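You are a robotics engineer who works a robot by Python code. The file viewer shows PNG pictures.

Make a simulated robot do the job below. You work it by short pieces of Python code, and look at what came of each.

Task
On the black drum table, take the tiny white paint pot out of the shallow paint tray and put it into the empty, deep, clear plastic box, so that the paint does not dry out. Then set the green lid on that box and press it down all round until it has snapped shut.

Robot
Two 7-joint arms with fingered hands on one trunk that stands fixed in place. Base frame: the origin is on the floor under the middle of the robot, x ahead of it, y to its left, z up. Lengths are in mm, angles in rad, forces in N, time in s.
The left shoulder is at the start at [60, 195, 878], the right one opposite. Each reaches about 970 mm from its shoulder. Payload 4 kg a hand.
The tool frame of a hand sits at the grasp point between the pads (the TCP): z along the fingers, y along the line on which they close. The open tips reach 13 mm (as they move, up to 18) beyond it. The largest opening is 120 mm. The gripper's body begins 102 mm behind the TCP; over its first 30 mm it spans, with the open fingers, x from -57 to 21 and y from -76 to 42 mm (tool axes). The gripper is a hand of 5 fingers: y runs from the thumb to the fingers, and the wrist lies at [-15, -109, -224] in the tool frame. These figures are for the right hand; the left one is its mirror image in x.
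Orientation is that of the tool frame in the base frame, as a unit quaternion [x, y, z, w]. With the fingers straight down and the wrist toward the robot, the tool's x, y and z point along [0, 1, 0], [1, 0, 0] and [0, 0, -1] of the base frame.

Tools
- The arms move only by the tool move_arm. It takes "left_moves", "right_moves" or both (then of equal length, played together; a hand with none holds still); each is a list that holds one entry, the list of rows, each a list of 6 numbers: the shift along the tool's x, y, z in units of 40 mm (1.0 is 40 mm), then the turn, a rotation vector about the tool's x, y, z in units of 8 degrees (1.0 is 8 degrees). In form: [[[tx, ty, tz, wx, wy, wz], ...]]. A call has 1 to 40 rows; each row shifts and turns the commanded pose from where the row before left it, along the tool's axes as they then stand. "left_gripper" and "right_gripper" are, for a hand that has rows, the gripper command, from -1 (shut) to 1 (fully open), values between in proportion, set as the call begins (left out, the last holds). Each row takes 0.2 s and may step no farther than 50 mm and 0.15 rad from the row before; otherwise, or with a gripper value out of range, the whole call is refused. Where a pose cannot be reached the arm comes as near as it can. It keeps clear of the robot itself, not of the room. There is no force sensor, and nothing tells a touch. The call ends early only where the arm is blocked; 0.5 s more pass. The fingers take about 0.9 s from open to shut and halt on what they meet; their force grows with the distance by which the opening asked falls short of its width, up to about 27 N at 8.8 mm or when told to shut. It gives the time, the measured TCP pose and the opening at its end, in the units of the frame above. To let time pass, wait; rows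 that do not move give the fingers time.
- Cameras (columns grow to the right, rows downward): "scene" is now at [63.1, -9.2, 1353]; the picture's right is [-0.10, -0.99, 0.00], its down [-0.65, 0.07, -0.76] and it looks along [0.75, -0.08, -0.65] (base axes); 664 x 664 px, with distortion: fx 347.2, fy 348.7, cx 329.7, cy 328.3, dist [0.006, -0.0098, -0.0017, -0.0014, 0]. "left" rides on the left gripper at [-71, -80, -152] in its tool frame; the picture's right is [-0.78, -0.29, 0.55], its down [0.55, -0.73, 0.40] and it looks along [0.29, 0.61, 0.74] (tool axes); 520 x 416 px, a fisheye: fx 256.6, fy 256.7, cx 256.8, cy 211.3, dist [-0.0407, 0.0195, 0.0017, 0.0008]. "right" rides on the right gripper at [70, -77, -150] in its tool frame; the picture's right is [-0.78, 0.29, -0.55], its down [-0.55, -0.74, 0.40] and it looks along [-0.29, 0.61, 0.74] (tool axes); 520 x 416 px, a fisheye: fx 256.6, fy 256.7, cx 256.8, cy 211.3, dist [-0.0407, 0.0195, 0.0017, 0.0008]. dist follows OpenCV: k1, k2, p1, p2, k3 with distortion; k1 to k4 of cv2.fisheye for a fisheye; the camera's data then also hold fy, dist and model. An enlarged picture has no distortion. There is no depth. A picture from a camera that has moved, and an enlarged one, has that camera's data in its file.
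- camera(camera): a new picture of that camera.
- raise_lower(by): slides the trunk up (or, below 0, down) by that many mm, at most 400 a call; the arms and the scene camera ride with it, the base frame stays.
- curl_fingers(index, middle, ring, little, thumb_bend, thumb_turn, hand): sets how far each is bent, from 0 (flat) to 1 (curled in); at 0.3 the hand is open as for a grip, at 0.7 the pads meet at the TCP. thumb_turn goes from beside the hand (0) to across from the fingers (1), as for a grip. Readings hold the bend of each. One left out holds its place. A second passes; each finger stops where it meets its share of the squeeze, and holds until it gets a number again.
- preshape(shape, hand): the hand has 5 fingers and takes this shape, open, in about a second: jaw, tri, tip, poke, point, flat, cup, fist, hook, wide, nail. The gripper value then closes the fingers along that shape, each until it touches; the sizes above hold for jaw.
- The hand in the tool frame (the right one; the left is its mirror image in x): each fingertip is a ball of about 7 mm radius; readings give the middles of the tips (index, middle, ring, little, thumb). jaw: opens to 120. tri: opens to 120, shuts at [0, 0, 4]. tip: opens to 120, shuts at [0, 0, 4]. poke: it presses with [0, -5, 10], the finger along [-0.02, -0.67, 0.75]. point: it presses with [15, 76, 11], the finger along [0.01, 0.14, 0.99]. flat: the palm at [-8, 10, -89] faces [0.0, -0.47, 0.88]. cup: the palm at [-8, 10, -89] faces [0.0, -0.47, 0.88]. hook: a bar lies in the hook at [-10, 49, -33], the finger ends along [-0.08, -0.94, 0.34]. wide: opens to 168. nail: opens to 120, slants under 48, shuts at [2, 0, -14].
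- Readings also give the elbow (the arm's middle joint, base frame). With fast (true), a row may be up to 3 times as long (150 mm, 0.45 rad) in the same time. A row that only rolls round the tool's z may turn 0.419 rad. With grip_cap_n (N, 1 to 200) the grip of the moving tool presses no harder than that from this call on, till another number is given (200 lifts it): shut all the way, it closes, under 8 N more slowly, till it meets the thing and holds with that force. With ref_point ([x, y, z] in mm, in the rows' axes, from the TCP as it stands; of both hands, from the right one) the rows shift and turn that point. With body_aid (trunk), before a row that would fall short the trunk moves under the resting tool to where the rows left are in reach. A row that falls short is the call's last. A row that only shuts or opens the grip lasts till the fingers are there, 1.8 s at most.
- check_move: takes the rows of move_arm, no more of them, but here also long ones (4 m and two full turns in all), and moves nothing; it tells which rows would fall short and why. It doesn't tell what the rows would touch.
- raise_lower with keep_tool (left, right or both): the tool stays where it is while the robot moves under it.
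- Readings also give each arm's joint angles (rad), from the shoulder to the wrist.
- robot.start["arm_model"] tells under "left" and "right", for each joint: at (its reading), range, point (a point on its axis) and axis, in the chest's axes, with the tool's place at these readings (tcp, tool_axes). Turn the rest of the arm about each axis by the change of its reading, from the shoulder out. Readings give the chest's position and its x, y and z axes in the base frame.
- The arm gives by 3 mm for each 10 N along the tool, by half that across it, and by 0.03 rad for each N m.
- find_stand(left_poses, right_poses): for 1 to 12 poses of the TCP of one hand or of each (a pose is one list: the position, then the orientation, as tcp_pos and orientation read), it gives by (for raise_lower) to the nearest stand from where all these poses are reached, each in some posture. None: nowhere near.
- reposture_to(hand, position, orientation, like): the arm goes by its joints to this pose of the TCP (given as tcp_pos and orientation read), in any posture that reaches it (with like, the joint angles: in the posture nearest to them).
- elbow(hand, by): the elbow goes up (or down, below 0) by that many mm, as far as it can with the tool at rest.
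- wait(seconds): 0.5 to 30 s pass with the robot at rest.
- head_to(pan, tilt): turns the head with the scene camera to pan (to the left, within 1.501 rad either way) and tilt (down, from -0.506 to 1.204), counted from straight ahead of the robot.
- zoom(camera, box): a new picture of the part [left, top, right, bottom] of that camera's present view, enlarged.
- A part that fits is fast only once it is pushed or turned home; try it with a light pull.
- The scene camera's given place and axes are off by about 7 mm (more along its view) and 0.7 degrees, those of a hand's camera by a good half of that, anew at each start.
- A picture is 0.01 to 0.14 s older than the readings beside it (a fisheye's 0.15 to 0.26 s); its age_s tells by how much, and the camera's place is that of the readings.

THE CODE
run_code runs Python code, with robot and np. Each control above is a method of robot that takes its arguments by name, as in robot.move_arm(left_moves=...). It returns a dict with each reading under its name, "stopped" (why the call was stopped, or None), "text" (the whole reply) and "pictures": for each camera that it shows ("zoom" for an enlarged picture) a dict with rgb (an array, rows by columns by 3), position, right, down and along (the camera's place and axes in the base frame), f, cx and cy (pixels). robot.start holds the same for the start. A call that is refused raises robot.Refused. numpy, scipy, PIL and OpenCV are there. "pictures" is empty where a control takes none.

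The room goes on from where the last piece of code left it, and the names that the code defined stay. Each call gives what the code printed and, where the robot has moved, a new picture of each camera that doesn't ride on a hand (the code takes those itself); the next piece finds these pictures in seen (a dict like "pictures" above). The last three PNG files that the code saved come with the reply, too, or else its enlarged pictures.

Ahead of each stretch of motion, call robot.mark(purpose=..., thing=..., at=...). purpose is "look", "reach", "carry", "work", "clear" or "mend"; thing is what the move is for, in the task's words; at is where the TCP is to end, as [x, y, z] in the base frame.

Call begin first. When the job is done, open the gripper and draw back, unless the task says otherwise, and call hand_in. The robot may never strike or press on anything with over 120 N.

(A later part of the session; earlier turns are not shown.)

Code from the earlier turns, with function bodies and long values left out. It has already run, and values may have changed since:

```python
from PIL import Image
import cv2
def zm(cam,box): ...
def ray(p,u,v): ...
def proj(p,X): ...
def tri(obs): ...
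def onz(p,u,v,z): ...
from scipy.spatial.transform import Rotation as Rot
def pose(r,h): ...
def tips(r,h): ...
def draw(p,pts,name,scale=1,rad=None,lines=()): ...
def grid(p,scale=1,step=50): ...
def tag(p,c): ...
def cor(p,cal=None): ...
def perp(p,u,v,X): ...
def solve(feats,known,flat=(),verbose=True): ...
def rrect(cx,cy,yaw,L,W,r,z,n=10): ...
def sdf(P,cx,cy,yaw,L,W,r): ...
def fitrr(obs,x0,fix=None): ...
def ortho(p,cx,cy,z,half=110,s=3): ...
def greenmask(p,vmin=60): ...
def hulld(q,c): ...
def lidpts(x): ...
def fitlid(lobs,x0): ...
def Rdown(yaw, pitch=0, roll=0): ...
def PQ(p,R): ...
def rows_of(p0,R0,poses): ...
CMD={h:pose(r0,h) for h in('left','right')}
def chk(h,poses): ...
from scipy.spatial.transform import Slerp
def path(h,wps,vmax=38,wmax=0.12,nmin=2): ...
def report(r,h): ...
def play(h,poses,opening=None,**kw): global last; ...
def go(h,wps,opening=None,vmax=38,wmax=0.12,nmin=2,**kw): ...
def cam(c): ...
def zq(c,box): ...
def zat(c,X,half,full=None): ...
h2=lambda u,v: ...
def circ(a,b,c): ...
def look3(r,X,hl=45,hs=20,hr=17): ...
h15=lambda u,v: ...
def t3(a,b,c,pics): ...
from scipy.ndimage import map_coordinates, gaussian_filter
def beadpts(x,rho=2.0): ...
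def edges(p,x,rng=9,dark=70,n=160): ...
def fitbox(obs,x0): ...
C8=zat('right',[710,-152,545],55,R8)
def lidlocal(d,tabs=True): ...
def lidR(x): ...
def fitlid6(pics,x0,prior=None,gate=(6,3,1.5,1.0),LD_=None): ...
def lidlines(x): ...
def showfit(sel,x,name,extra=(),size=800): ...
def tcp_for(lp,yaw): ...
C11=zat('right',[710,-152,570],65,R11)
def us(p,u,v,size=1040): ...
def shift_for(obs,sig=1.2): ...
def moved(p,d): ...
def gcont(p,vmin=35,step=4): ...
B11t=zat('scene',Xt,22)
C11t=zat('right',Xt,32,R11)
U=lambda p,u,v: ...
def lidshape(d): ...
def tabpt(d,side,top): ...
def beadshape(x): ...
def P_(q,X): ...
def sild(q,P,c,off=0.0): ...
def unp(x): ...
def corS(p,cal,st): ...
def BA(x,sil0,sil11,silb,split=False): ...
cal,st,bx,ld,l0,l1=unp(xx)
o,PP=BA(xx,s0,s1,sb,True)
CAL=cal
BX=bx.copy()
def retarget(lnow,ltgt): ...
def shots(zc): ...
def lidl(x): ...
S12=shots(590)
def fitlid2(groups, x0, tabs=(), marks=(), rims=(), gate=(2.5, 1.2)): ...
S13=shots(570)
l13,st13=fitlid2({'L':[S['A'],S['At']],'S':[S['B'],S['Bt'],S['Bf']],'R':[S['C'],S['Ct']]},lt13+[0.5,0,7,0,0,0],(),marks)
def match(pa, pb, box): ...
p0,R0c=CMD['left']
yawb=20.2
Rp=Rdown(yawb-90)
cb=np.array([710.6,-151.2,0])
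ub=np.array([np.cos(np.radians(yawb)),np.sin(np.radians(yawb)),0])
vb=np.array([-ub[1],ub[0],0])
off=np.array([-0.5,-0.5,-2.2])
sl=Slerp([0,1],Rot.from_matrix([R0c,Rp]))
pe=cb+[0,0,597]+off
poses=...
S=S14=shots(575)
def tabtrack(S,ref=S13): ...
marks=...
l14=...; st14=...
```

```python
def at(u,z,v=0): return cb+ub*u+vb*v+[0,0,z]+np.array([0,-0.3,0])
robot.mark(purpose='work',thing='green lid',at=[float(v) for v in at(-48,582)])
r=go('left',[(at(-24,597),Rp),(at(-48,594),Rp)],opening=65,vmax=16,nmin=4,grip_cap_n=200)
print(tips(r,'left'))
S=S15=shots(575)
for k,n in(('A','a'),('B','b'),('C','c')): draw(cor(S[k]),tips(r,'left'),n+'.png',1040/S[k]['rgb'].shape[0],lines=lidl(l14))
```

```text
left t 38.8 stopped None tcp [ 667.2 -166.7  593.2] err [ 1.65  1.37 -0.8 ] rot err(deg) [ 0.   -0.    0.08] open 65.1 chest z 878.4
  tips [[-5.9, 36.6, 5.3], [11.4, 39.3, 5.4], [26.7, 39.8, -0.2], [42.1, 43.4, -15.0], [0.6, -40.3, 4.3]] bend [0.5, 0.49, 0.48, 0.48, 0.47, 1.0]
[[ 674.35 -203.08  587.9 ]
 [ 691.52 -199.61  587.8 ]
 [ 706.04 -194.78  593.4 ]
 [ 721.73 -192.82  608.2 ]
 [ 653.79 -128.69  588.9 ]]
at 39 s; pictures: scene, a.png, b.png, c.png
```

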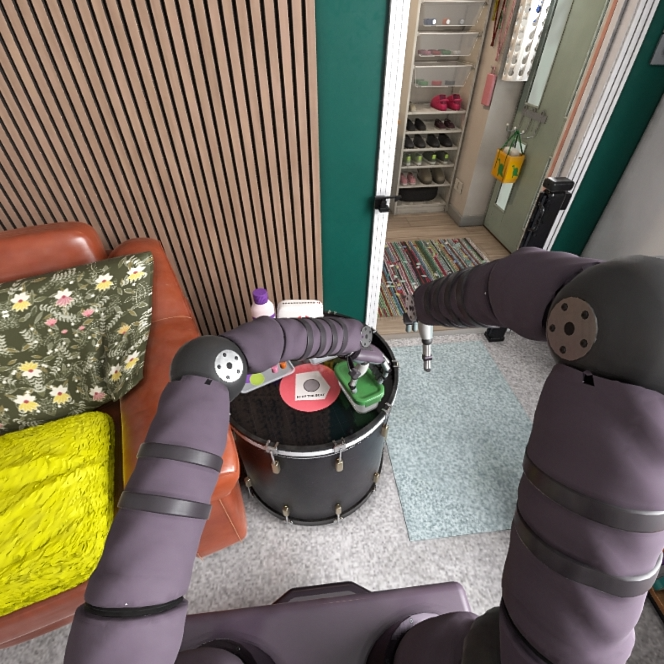

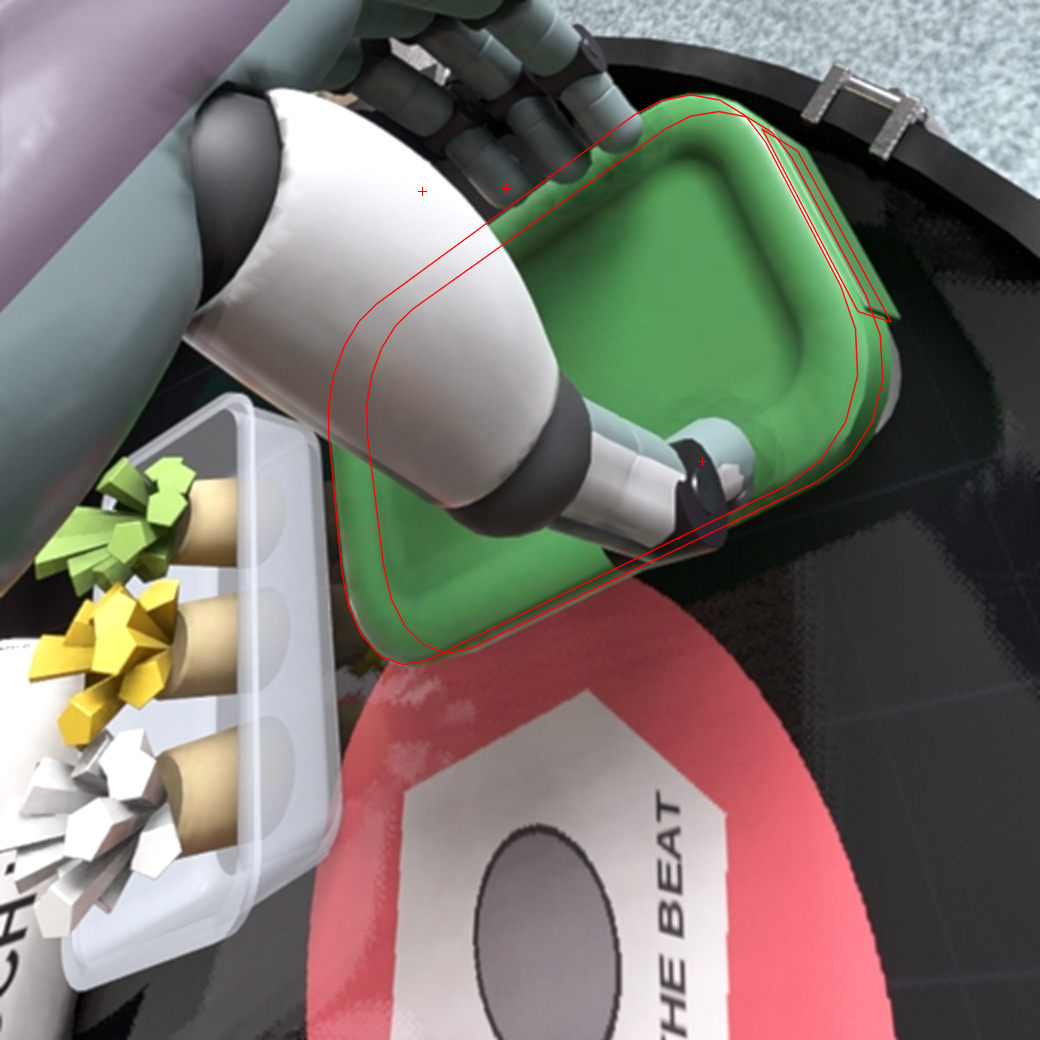

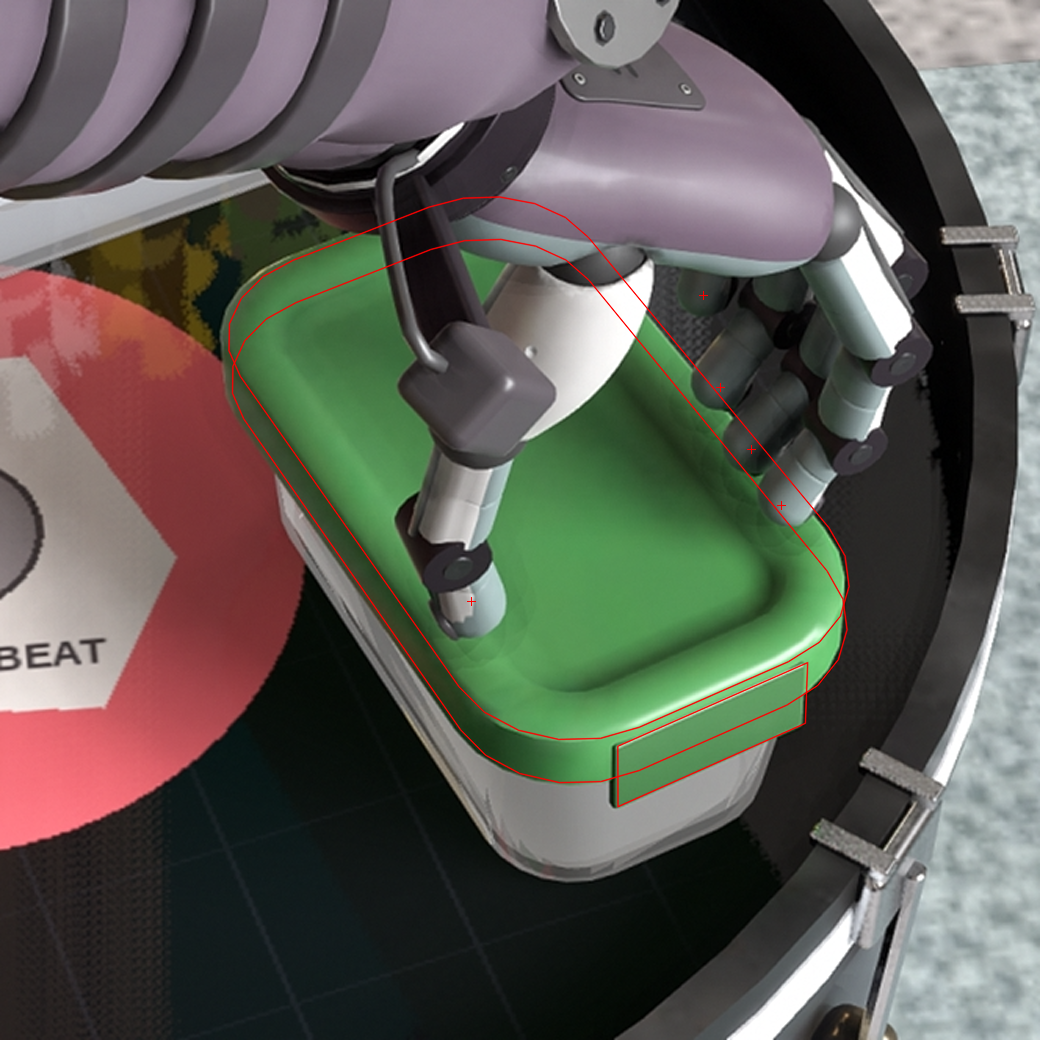

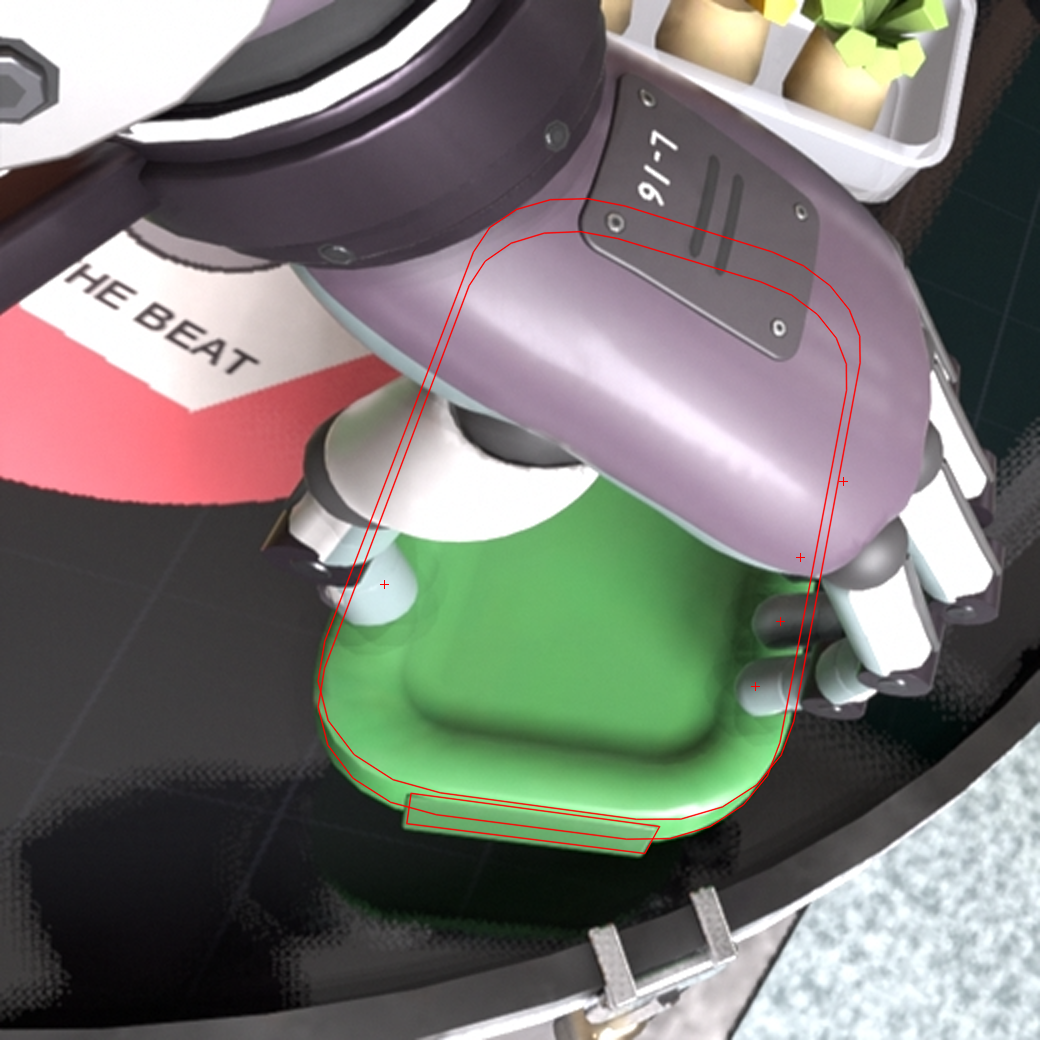

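```python
r16=play('left',[(at(-48,591),Rp),(at(-48.3,588.5),Rp),(at(-49.5,587,-0.5),Rp),(at(-50.5,585.5,-1),Rp),(at(-50.5,583,-1),Rp),(at(-50.5,580.5,-1),Rp)])
print(tips(r16,'left'))
S=S16=shots(575)
for k,n in(('A','a'),('B','b'),('Bt','c')): draw(cor(S[k]),[],n+'.png',1040/S[k]['rgb'].shape[0],lines=lidl(l14))
```

```text
left t 40.7 stopped None tcp [ 666.2 -171.   589. ] err [ 2.65 -1.12  8.5 ] rot err(deg) [-0.77 -0.25  0.31] open 65.1 chest z 876.4
  tips [[-7.0, 37.7, 4.5], [11.2, 39.9, 5.3], [26.7, 39.8, -0.2], [42.1, 43.4, -15.0], [-0.7, -41.3, 4.0]] bend [0.5, 0.48, 0.48, 0.48, 0.48, 1.0]
[[ 672.87 -208.82  585.04]
 [ 690.69 -204.52  584.26]
 [ 705.15 -198.92  589.75]
 [ 720.77 -196.7   604.59]
 [ 651.1  -132.62  584.42]]
at 41 s; pictures: scene, a.png, b.png, c.png
```

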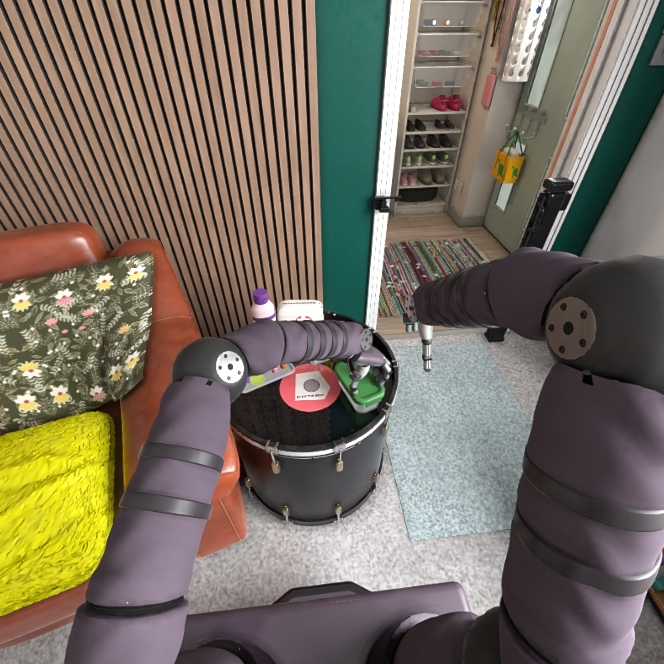

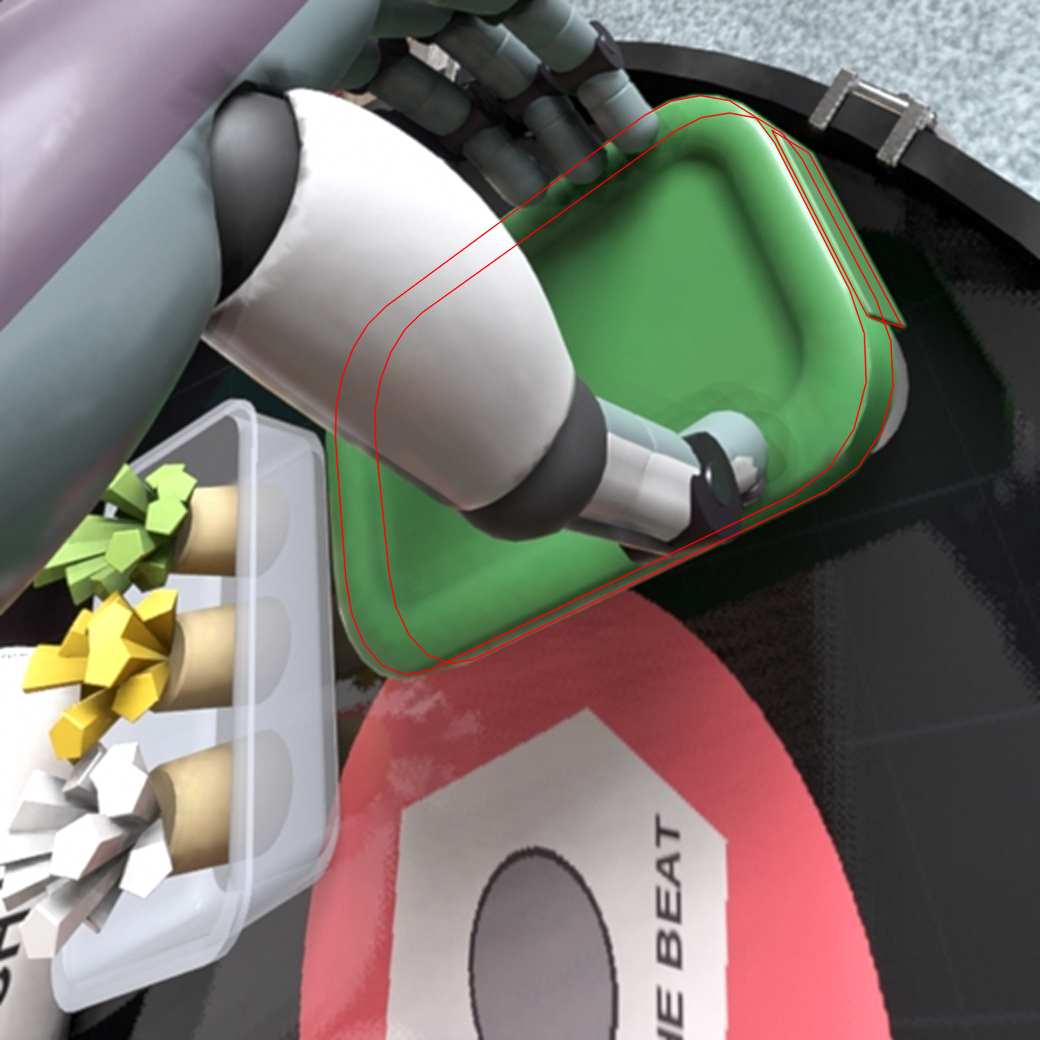

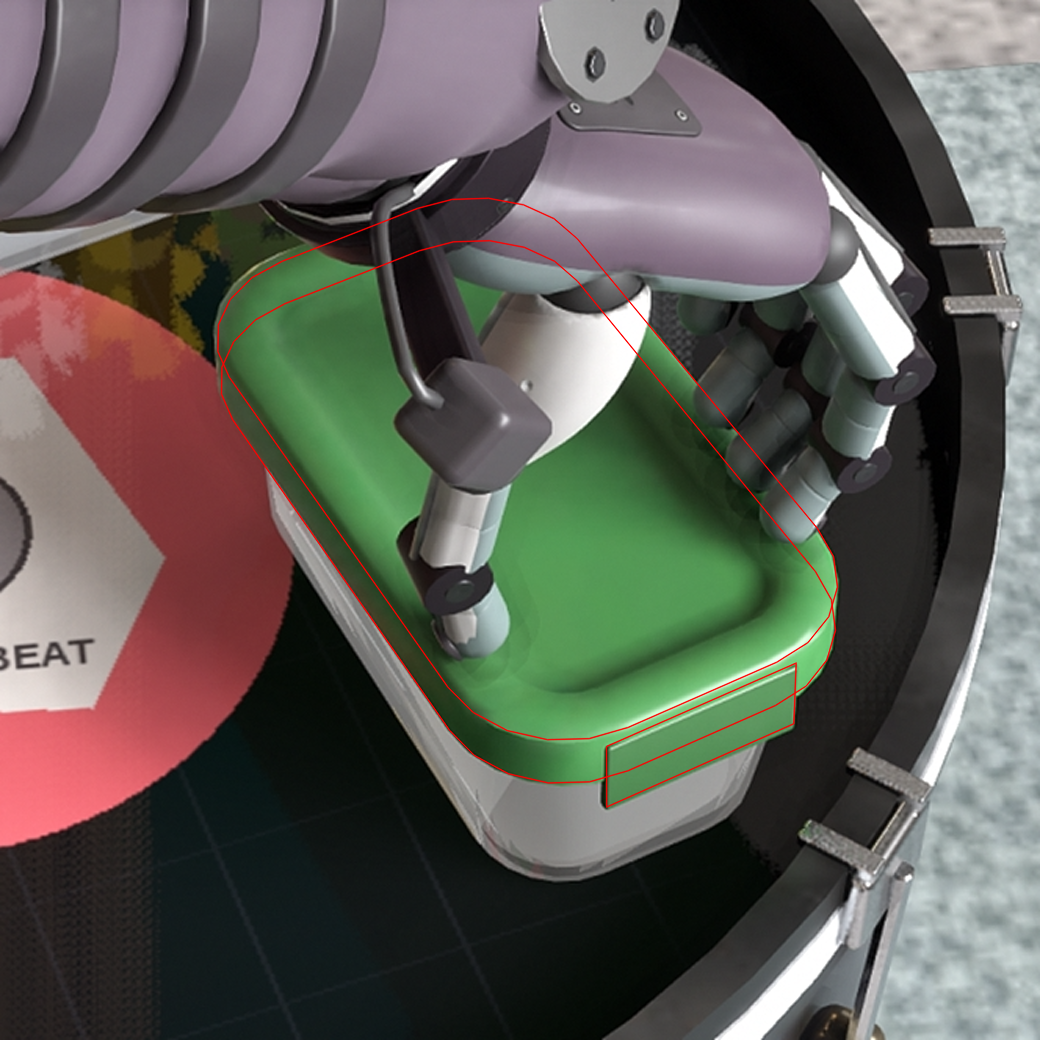

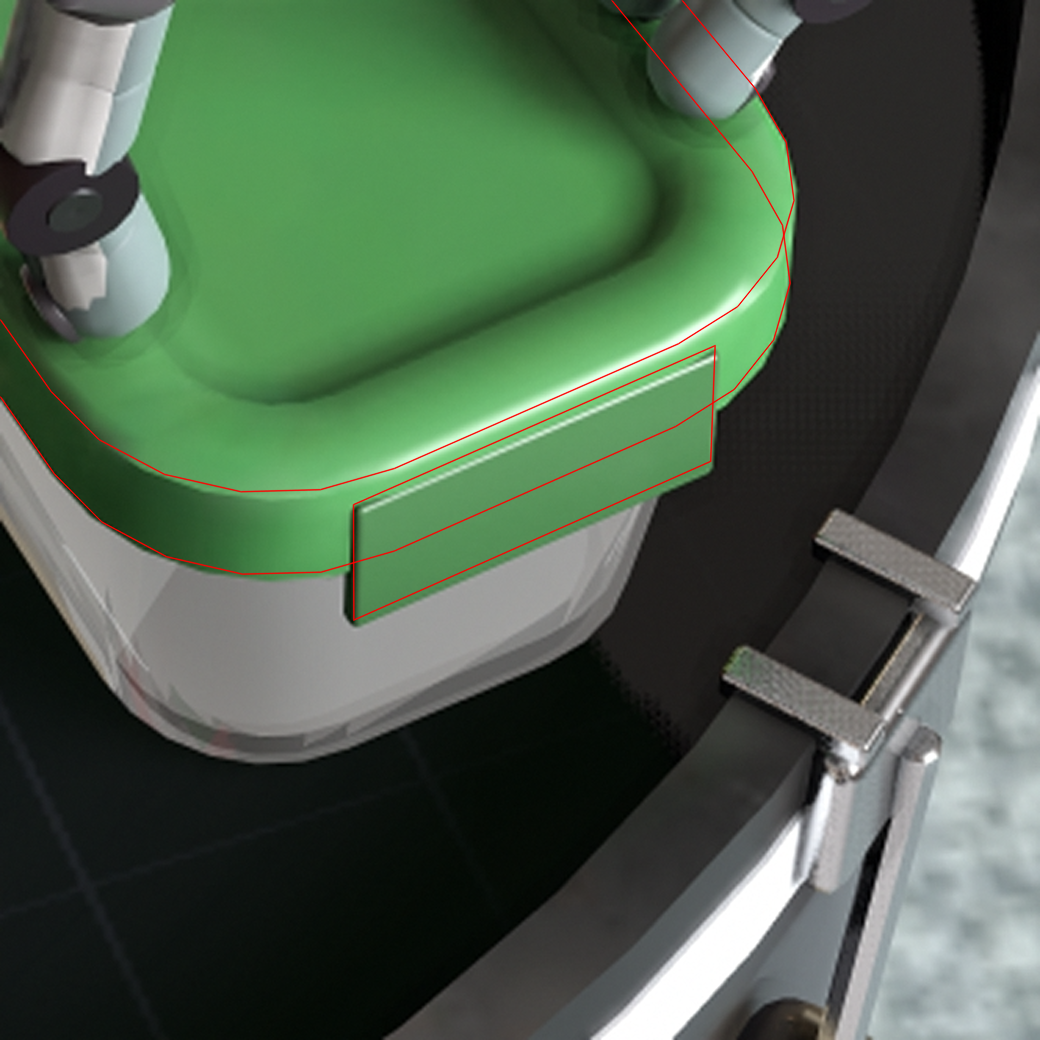

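```python
from scipy.ndimage import map_coordinates
def rect(p,z,pitch=0,roll=0,ur=(-130,100),vr=(-110,130),s=4):
    # top view in box axes: rows = -u , cols = -v
    uu=np.arange(ur[1],ur[0],-1/s);vv=np.arange(vr[1],vr[0],-1/s);UU,VV=np.meshgrid(uu,vv,indexing='ij')
    X=cb+UU[...,None]*ub+VV[...,None]*vb;X[...,2]=z-UU*np.tan(np.radians(pitch))+VV*np.tan(np.radians(roll))
    q=proj(p,X.reshape(-1,3)).reshape(*UU.shape,2).astype(np.float32)
    return cv2.remap(p['rgb'],q[...,0],q[...,1],cv2.INTER_CUBIC),uu,vv
def regR(p,ref):
    # translate camera so the claw / logo match ref (rectified at their heights)
    ds=[]
    for z,ur,vr in((533,(-125,-75),(-65,-10)),(500,(0,45),(85,135))):
        a,_,_=rect(ref,z,ur=ur,vr=vr);b,_,_=rect(p,z,ur=(ur[0]-5,ur[1]+5),vr=(vr[0]-5,vr[1]+5))
        m=cv2.matchTemplate(cv2.cvtColor(b,7),cv2.cvtColor(a,7),cv2.TM_CCOEFF_NORMED);_,sc,_,(x_,y_)=cv2.minMaxLoc(m);ds.append([-(y_-20)/4,-(x_-20)/4,sc])
    print('reg (du,dv,score)',ds);d=np.array(ds)[0]
    return moved(p,-(d[0]*ub+d[1]*vb))
ref=corS(C11,CAL,st)
pb8=regR(cor(C8),ref);p14=regR(cor(S14['C']),ref);p16=regR(cor(S16['C']),ref);p13=regR(cor(S13['C']),ref);p12=regR(cor(S12['C']),ref)
ims=[]
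def edgev(p,z,pitch,roll,green,us_):
    im,uu,vv=rect(p,z,pitch,roll);f=im.astype(float);g=(f[...,1]-(f[...,0]+f[...,2])/2) if green else f[...,1]
    g=gaussian_filter(g,(3,0.7));out=[]
    for u in us_:
        i=np.argmin(abs(uu-u));row=np.gradient(g[i]);L=(vv>38)&(vv<56);R=(vv<-38)&(vv>-56)
        vl=vv[L][np.argmax(row[L])];vr=vv[R][np.argmin(row[R])];out.append((u,vl,vr,(vl+vr)/2,vl-vr))
    print(np.array(out));ims.append(im[:,200:760])
print('box');edgev(pb8,557.5,0,0,False,(-50,-35,-20,0,20,40))
print('lid12');edgev(p12,587,-0.4,0,True,(-50,-35,-20,0,20,40))
print('lid14');edgev(p14,570.5,3.9,-1.9,True,(-50,-35,-20,0,20,40))
print('lid16');edgev(p16,570.5,3.9,-1.5,True,(-55,-50,-10,0,10))
Image.fromarray(np.hstack([ims[0],ims[2],ims[3]])).save('a.png')
```

```text
reg (du,dv,score) [[0.5, 1.25, 0.6020034551620483], [5.0, -5.0, 0.40733858942985535]]
reg (du,dv,score) [[-5.0, -1.75, 0.555639922618866], [-2.25, 5.0, 0.9065300822257996]]
reg (du,dv,score) [[-5.0, -1.75, 0.5687047243118286], [-3.75, 4.75, 0.7657062411308289]]
reg (du,dv,score) [[-0.75, 0.75, 0.4210711419582367], [-4.0, 5.0, 0.8673334717750549]]
reg (du,dv,score) [[-1.0, 1.0, 0.9020456671714783], [0.25, 1.25, 0.9907393455505371]]
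box
[[-50.    44.75 -45.75  -0.5   90.5 ]
 [-35.    44.75 -45.75  -0.5   90.5 ]
 [-20.    45.   -45.75  -0.38  90.75]
 [  0.    44.75 -45.75  -0.5   90.5 ]
 [ 20.    44.75 -45.75  -0.5   90.5 ]
 [ 40.    44.75 -45.5   -0.38  90.25]]
lid12
[[-50.    48.5  -49.25  -0.38  97.75]
 [-35.    48.5  -49.25  -0.38  97.75]
 [-20.    48.75 -49.    -0.12  97.75]
 [  0.    47.   -48.75  -0.88  95.75]
 [ 20.    43.75 -45.25  -0.75  89.  ]
 [ 40.    55.75 -54.25   0.75 110.  ]]
lid14
[[-50.    51.   -46.     2.5   97.  ]
 [-35.    51.   -46.     2.5   97.  ]
 [-20.    51.   -46.     2.5   97.  ]
 [  0.    51.25 -45.75   2.75  97.  ]
 [ 20.    51.5  -45.75   2.88  97.25]
 [ 40.    38.25 -45.75  -3.75  84.  ]]
lid16
[[-55.    49.75 -46.25   1.75  96.  ]
 [-50.    50.25 -49.5    0.38  99.75]
 [-10.    41.   -42.75  -0.88  83.75]
 [  0.    38.5  -55.    -8.25  93.5 ]
 [ 10.    53.   -41.5    5.75  94.5 ]]
at 41 s; pictures: a.png
```

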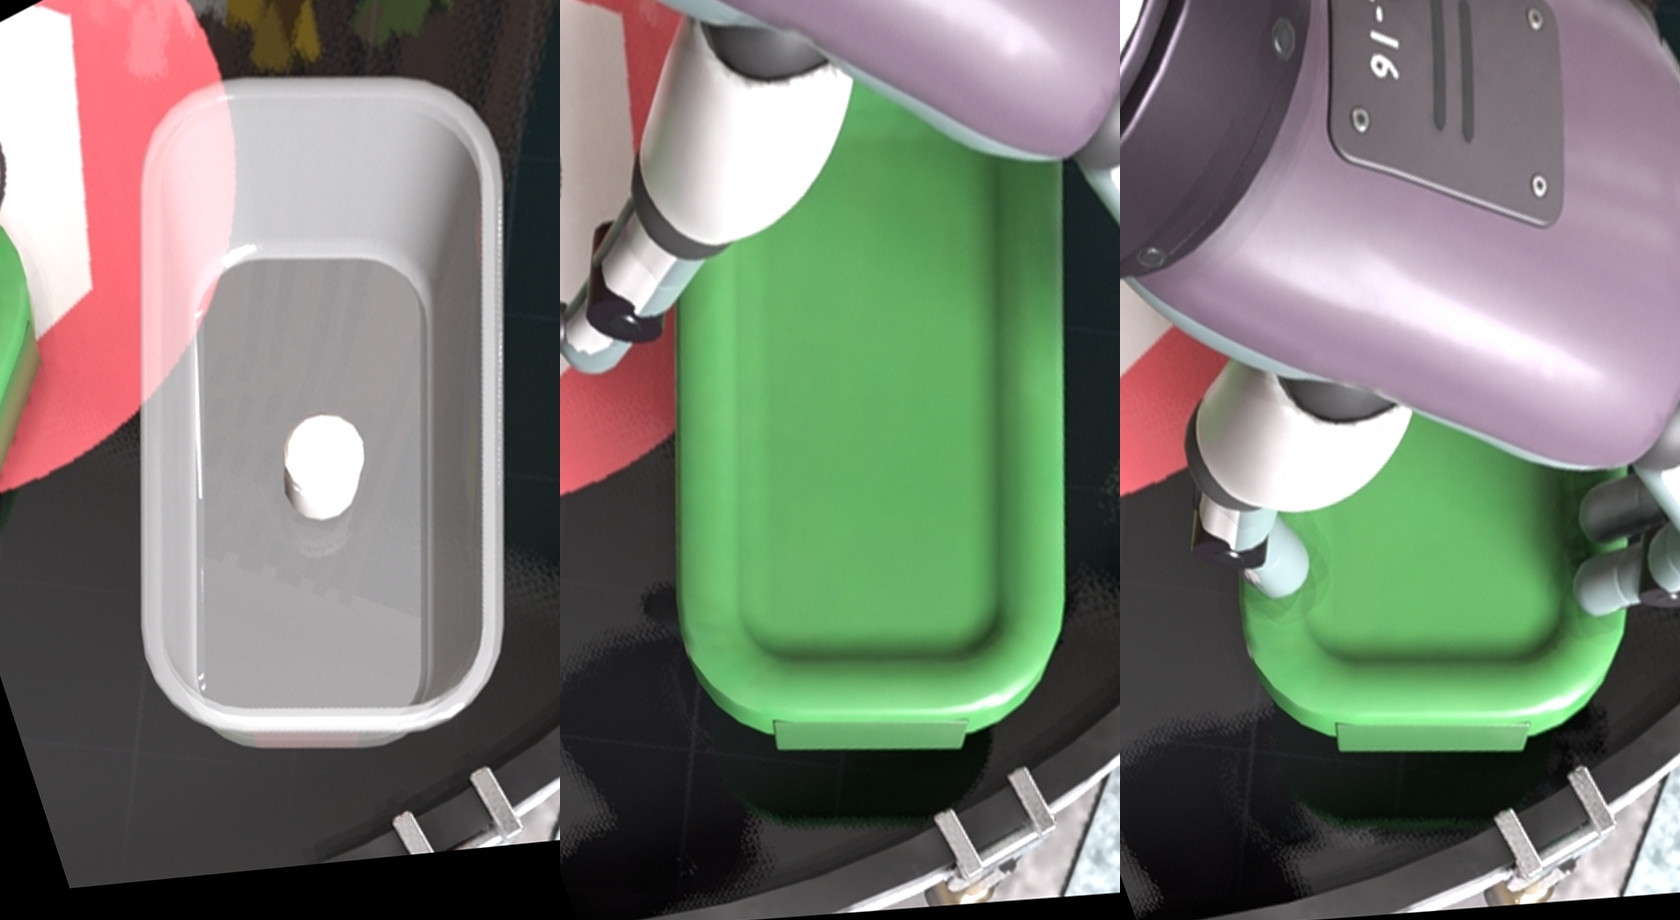

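```python
def regR(p,ref):
    q=dict(p)
    for k in('position','right','down','along'): q[k]=ref[k]
    ur,vr=(-118,-88),(-55,-14)
    a,_,_=rect(ref,533.5,ur=ur,vr=vr,s=8);b,_,_=rect(q,533.5,ur=(ur[0]-3,ur[1]+3),vr=(vr[0]-3,vr[1]+3),s=8)
    m=cv2.matchTemplate(cv2.cvtColor(b,7),cv2.cvtColor(a,7),cv2.TM_CCOEFF_NORMED);_,sc,_,(x_,y_)=cv2.minMaxLoc(m);d=[-(y_-24)/8,-(x_-24)/8,sc]
    print('reg',d);return moved(q,-(d[0]*ub+d[1]*vb))
print((PP['c1']-cb)@ub,(PP['c1']-cb)@vb,(PP['c2']-cb)@ub,(PP['c2']-cb)@vb)
ref=corS(C11t,CAL,st)
def regR(p,ref):
    q=dict(p)
    for k in('position','right','down','along'): q[k]=ref[k]
    ur,vr=(-116,-92),(-50,-18)
    a,_,_=rect(ref,533.5,ur=ur,vr=vr,s=8);b,_,_=rect(q,533.5,ur=(ur[0]-3,ur[1]+3),vr=(vr[0]-3,vr[1]+3),s=8)
    m=cv2.matchTemplate(cv2.cvtColor(b,7),cv2.cvtColor(a,7),cv2.TM_CCOEFF_NORMED);_,sc,_,(x_,y_)=cv2.minMaxLoc(m);d=[-(y_-24)/8,-(x_-24)/8,sc]
    print('reg',d);return moved(q,-(d[0]*ub+d[1]*vb))
pb8,p12,p13,p14,p16=[regR(p,ref) for p in (C8,S12['C'],S13['C'],S14['C'],S16['C'])]
ims=[]
print('box');edgev(pb8,557.5,0,0,False,(-50,-20,20,40))
print('lid12');edgev(p12,587,-0.4,0,True,(-50,-35,-20))
print('lid13');edgev(p13,574,0.6,-1.5,True,(-50,-35,-20))
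print('lid14');edgev(p14,570.5,3.9,-1.9,True,(-50,-35,-20,0,20))
print('lid16');edgev(p16,570.5,3.9,-1.5,True,(-55,-52))
Image.fromarray(np.hstack([ims[0],ims[3],ims[4]])).save('a.png')
```

```text
-98.81264064724844 -22.728761206744828 -87.34187823257606 -43.290667434299195
reg [3.0, 1.5, 0.2626665532588959]
reg [0.25, 0.125, 0.9795852899551392]
reg [0.375, -0.125, 0.9842371344566345]
reg [0.25, 0.125, 0.9838748574256897]
reg [0.375, -0.125, 0.9783729910850525]
box
[[-50.    43.25 -47.    -1.88  90.25]
 [-20.    43.5  -47.    -1.75  90.5 ]
 [ 20.    43.25 -47.    -1.88  90.25]
 [ 40.    43.25 -47.    -1.88  90.25]]
lid12
[[-50.    48.25 -49.25  -0.5   97.5 ]
 [-35.    48.25 -49.25  -0.5   97.5 ]
 [-20.    48.25 -49.    -0.38  97.25]]
lid13
[[-50.    48.75 -48.5    0.12  97.25]
 [-35.    48.75 -48.5    0.12  97.25]
 [-20.    48.5  -48.25   0.12  96.75]]
lid14
[[-50.    48.5  -48.5    0.    97.  ]
 [-35.    48.5  -48.5    0.    97.  ]
 [-20.    48.   -48.5   -0.25  96.5 ]
 [  0.    48.75 -48.5    0.12  97.25]
 [ 20.    48.   -48.25  -0.12  96.25]]
lid16
[[-55.    47.75 -38.25   4.75  86.  ]
 [-52.    47.75 -53.    -2.62 100.75]]
at 41 s; pictures: a.png
```

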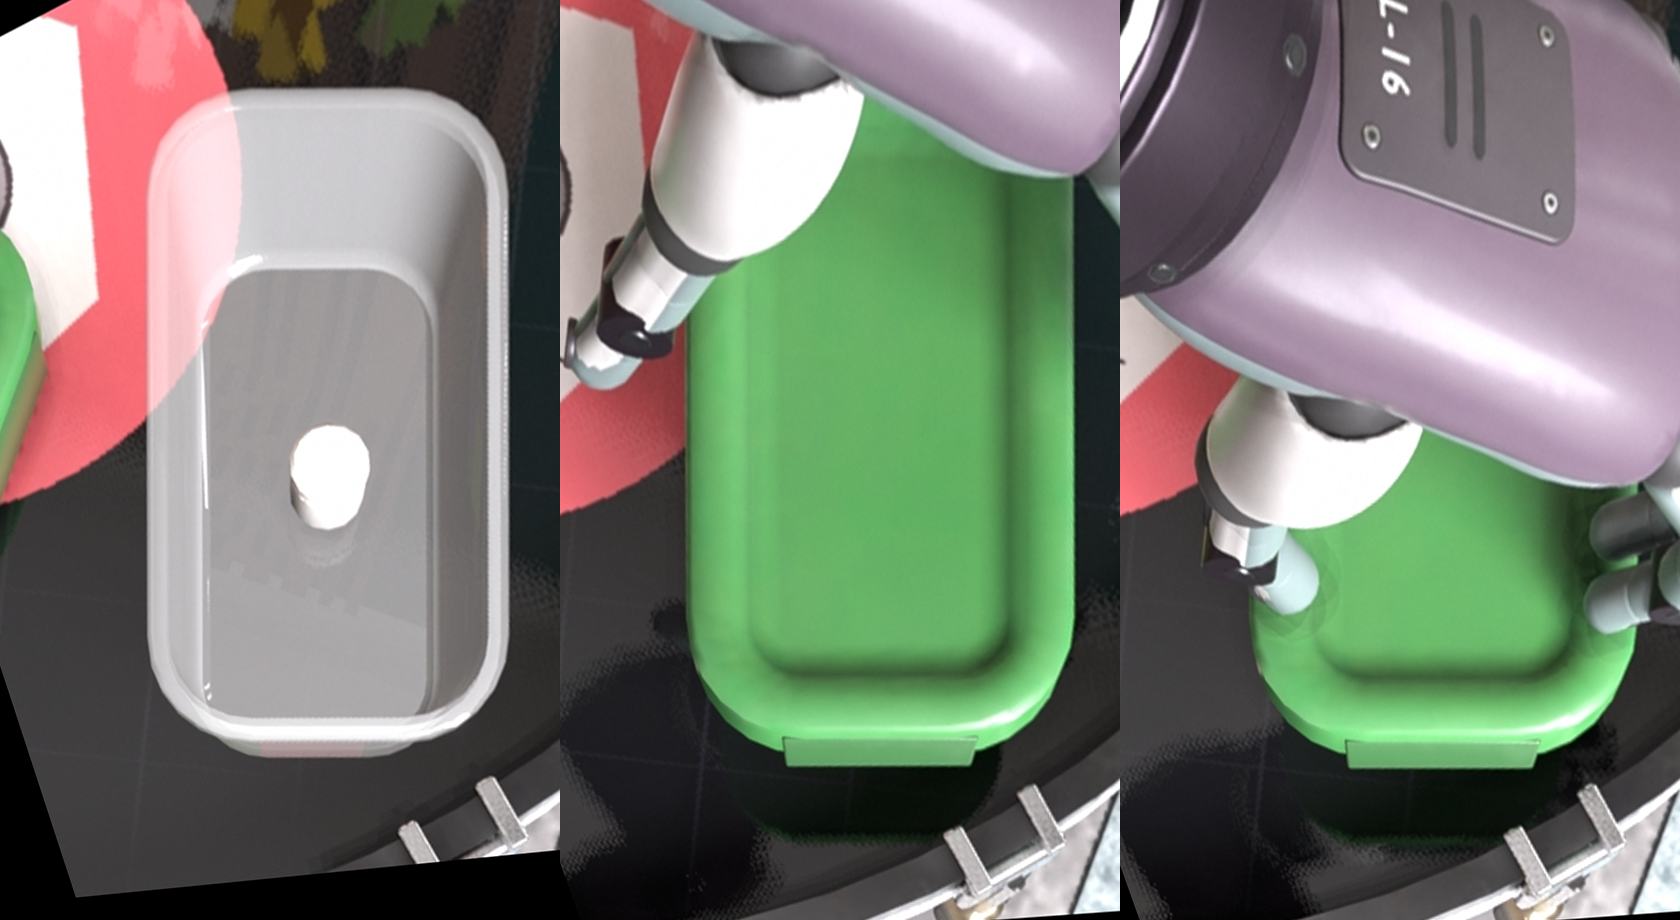

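```python
robot.mark(purpose='mend',thing='green lid',at=[float(v) for v in at(-50,585)])
zq_=585.5
r17=play('left',[(at(-50.5,584,-1),Rp),(at(-51.5,zq_,-2.5),Rp),(at(-53.5,zq_,-3),Rp),(at(-55,zq_,-1.5),Rp)])
print(tips(r17,'left'))
def boxtrack(S):
    c,sc=match(B11t,S['Bt'],[710,660,990,930])
    for bb in([130,860,380,950],[480,790,630,880]):
        d,s2=match(B11t,S['Bt'],bb);print('box shift px',d-c,round(s2,3))
S=S17=shots(575);tabtrack(S,S13);boxtrack(S)
for k,n in(('A','a'),('B','b'),('Bt','c')): draw(cor(S[k]),[],n+'.png',1040/S[k]['rgb'].shape[0],lines=lidl(l14))
```

```text
left t 42.1 stopped None tcp [ 659.  -172.8  585.8] err [-0.5 -0.9  0.3] rot err(deg) [-0.11 -0.02  0.31] open 66.3 chest z 876.7
  tips [[-6.1, 41.6, 4.8], [11.2, 39.9, 5.3], [26.7, 39.8, -0.2], [42.1, 43.4, -15.0], [-0.5, -39.2, 4.1]] bend [0.46, 0.48, 0.48, 0.48, 0.48, 1.0]
[[ 667.86 -213.91  581.08]
 [ 683.47 -206.26  580.57]
 [ 697.95 -200.72  586.07]
 [ 713.63 -198.67  600.87]
 [ 644.8  -136.27  581.62]]
Bt tab shift px [21.66 57.07] 0.9 0.98
Bt tab shift px [19.76 68.67] 0.98 0.98
Ct tab shift px [34.76 46.28] 0.98 0.99
Ct tab shift px [30.04 45.74] 0.98 0.99
box shift px [18.12 -5.7 ] 0.995
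box shift px [19.67 -3.42] 0.988
at 42 s; pictures: scene, a.png, b.png, c.png
```

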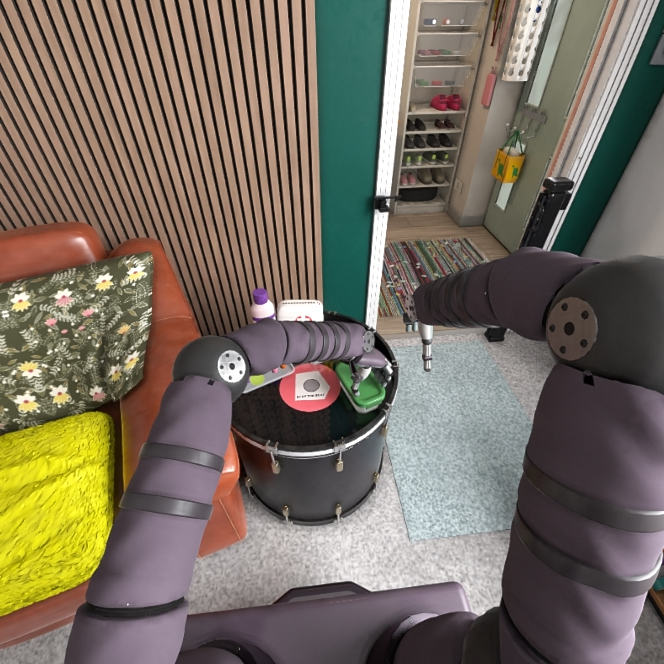

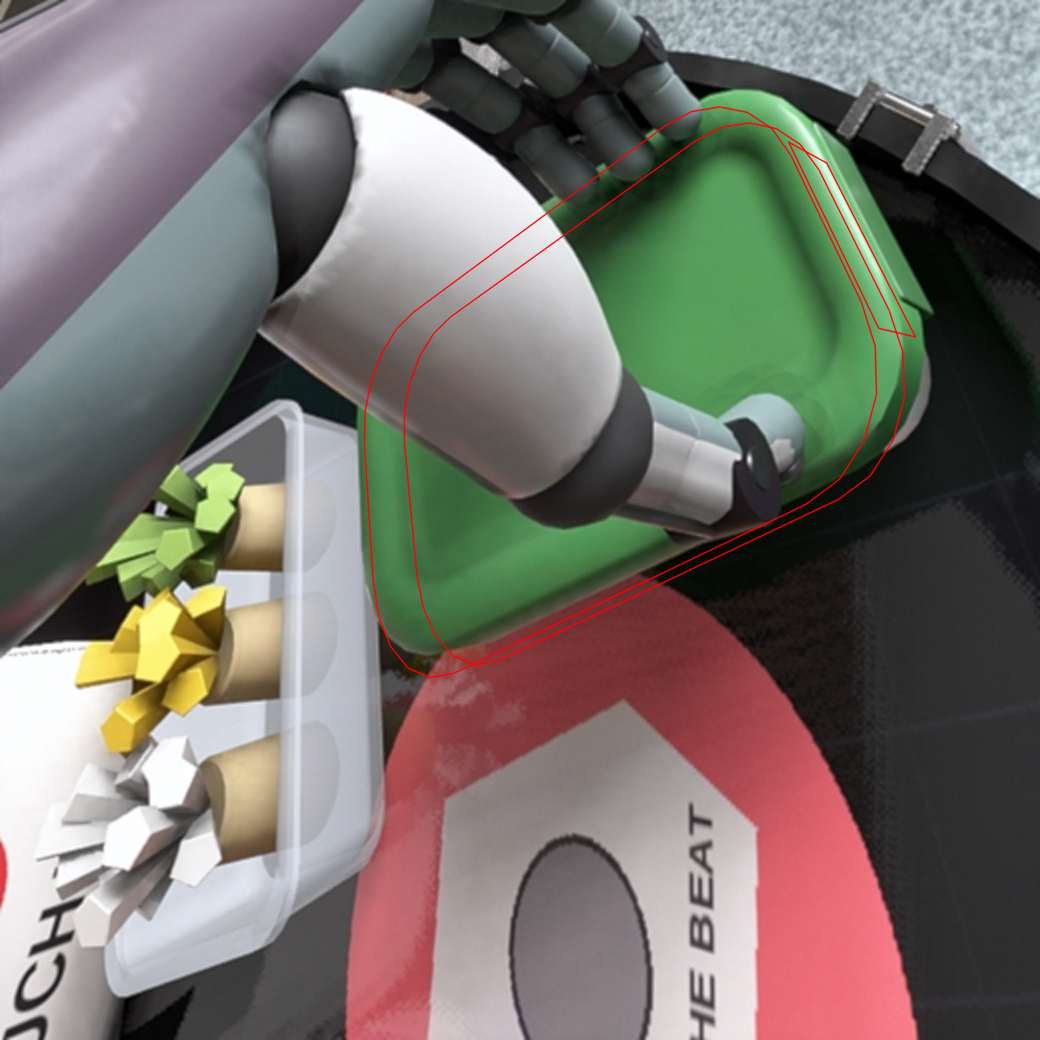

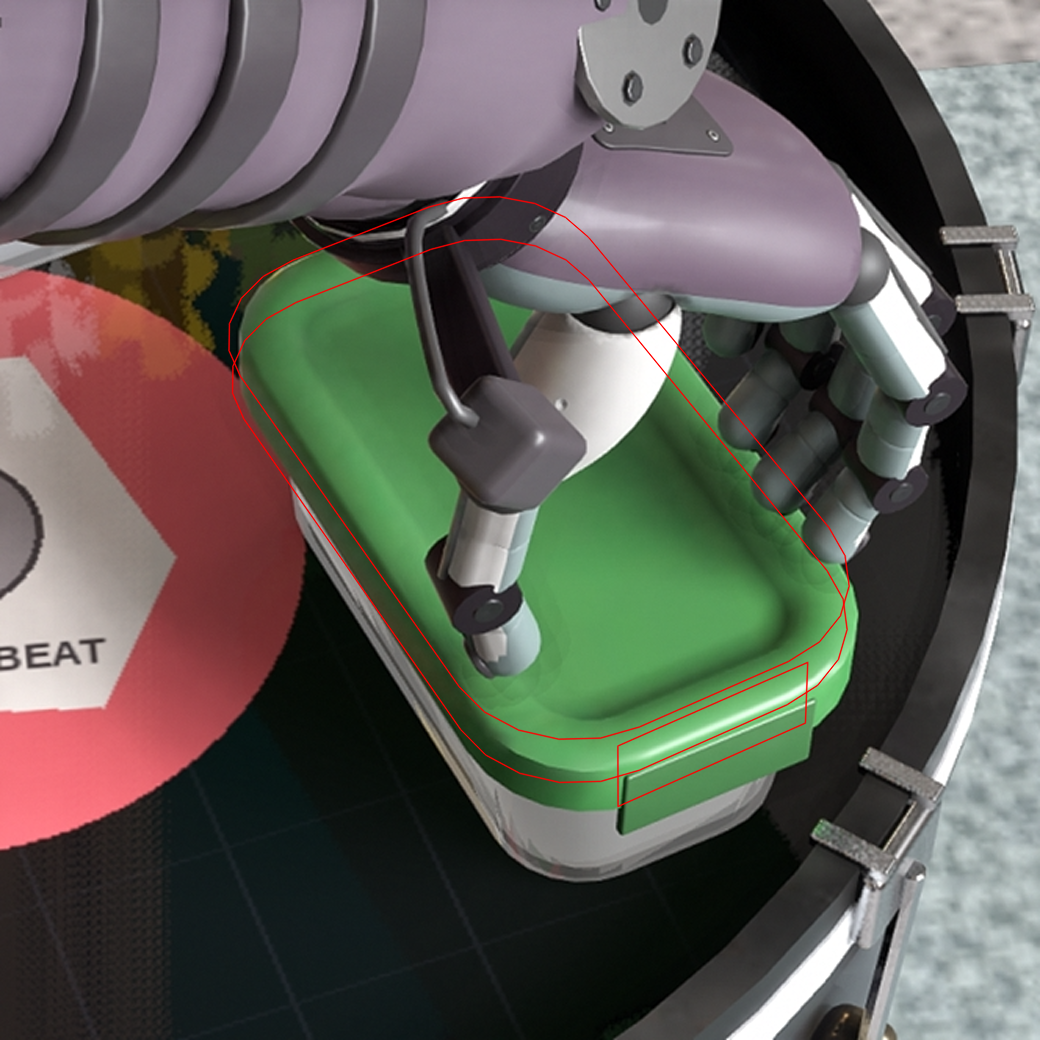

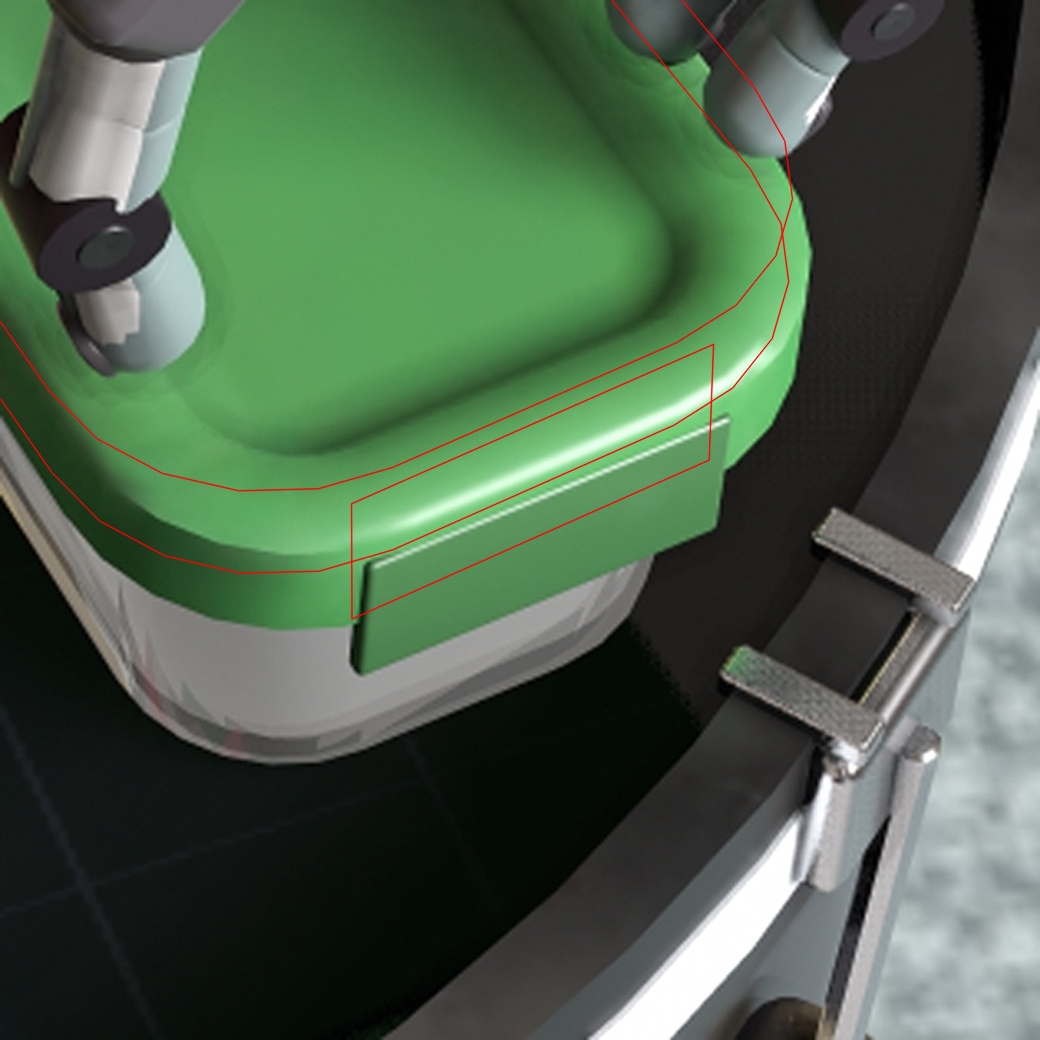

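```python
for k,n in(('At','a'),('Ct','b'),('C','c')): draw(cor(S[k]),[],n+'.png',1040/S[k]['rgb'].shape[0])
marks=[(*U(S['B'],177,556),'pC'),(*U(S['B'],106,708),'pD'),(*U(S['Bt'],732,656),'c1'),(*U(S['Bt'],828,519),'c2'),(*U(S['A'],445,799),'pB'),(*U(S['A'],624,700),'pC'),(*U(S['A'],758,828),'pD'),(*U(S['A'],912,165),'c1'),(*U(S['A'],846,133),'c2')]
Bt=S['Bt'];tabs=[(*U(Bt,371,569),1,1),(*U(Bt,362,676),1,0),(*U(Bt,716,528),-1,0),(*U(Bt,729,421),-1,1),(*U(S['A'],901,297),1,1),(*U(S['A'],933,315),1,0)]
l17,st17=fitlid2({'L':[S['A'],S['At']],'S':[S['B'],S['Bt'],S['Bf']],'R':[S['C'],S['Ct']]},[710,-154,569,20,0,0],tabs,marks,gate=(3,2,1.2))
```

```text
lid [ 710.06 -157.45  570.41   19.62   -2.28   -0.39] sd [0.69 0.22 0.76 0.16 0.23 0.32] rms [0.48, 0.34, 0.65, 0.48, 0.67, 0.43, 0.33] [44, 57, 72, 78, 52, 28, 52]
[[ -1.5    1.47   0.73   1.07  -1.3    4.58]
 [  0.35  -0.5  -11.4    3.05   0.04  -1.14]
 [ -0.04  -0.96   2.15   1.37   0.41   0.63]]
at 42 s; pictures: a.png, b.png, c.png
```

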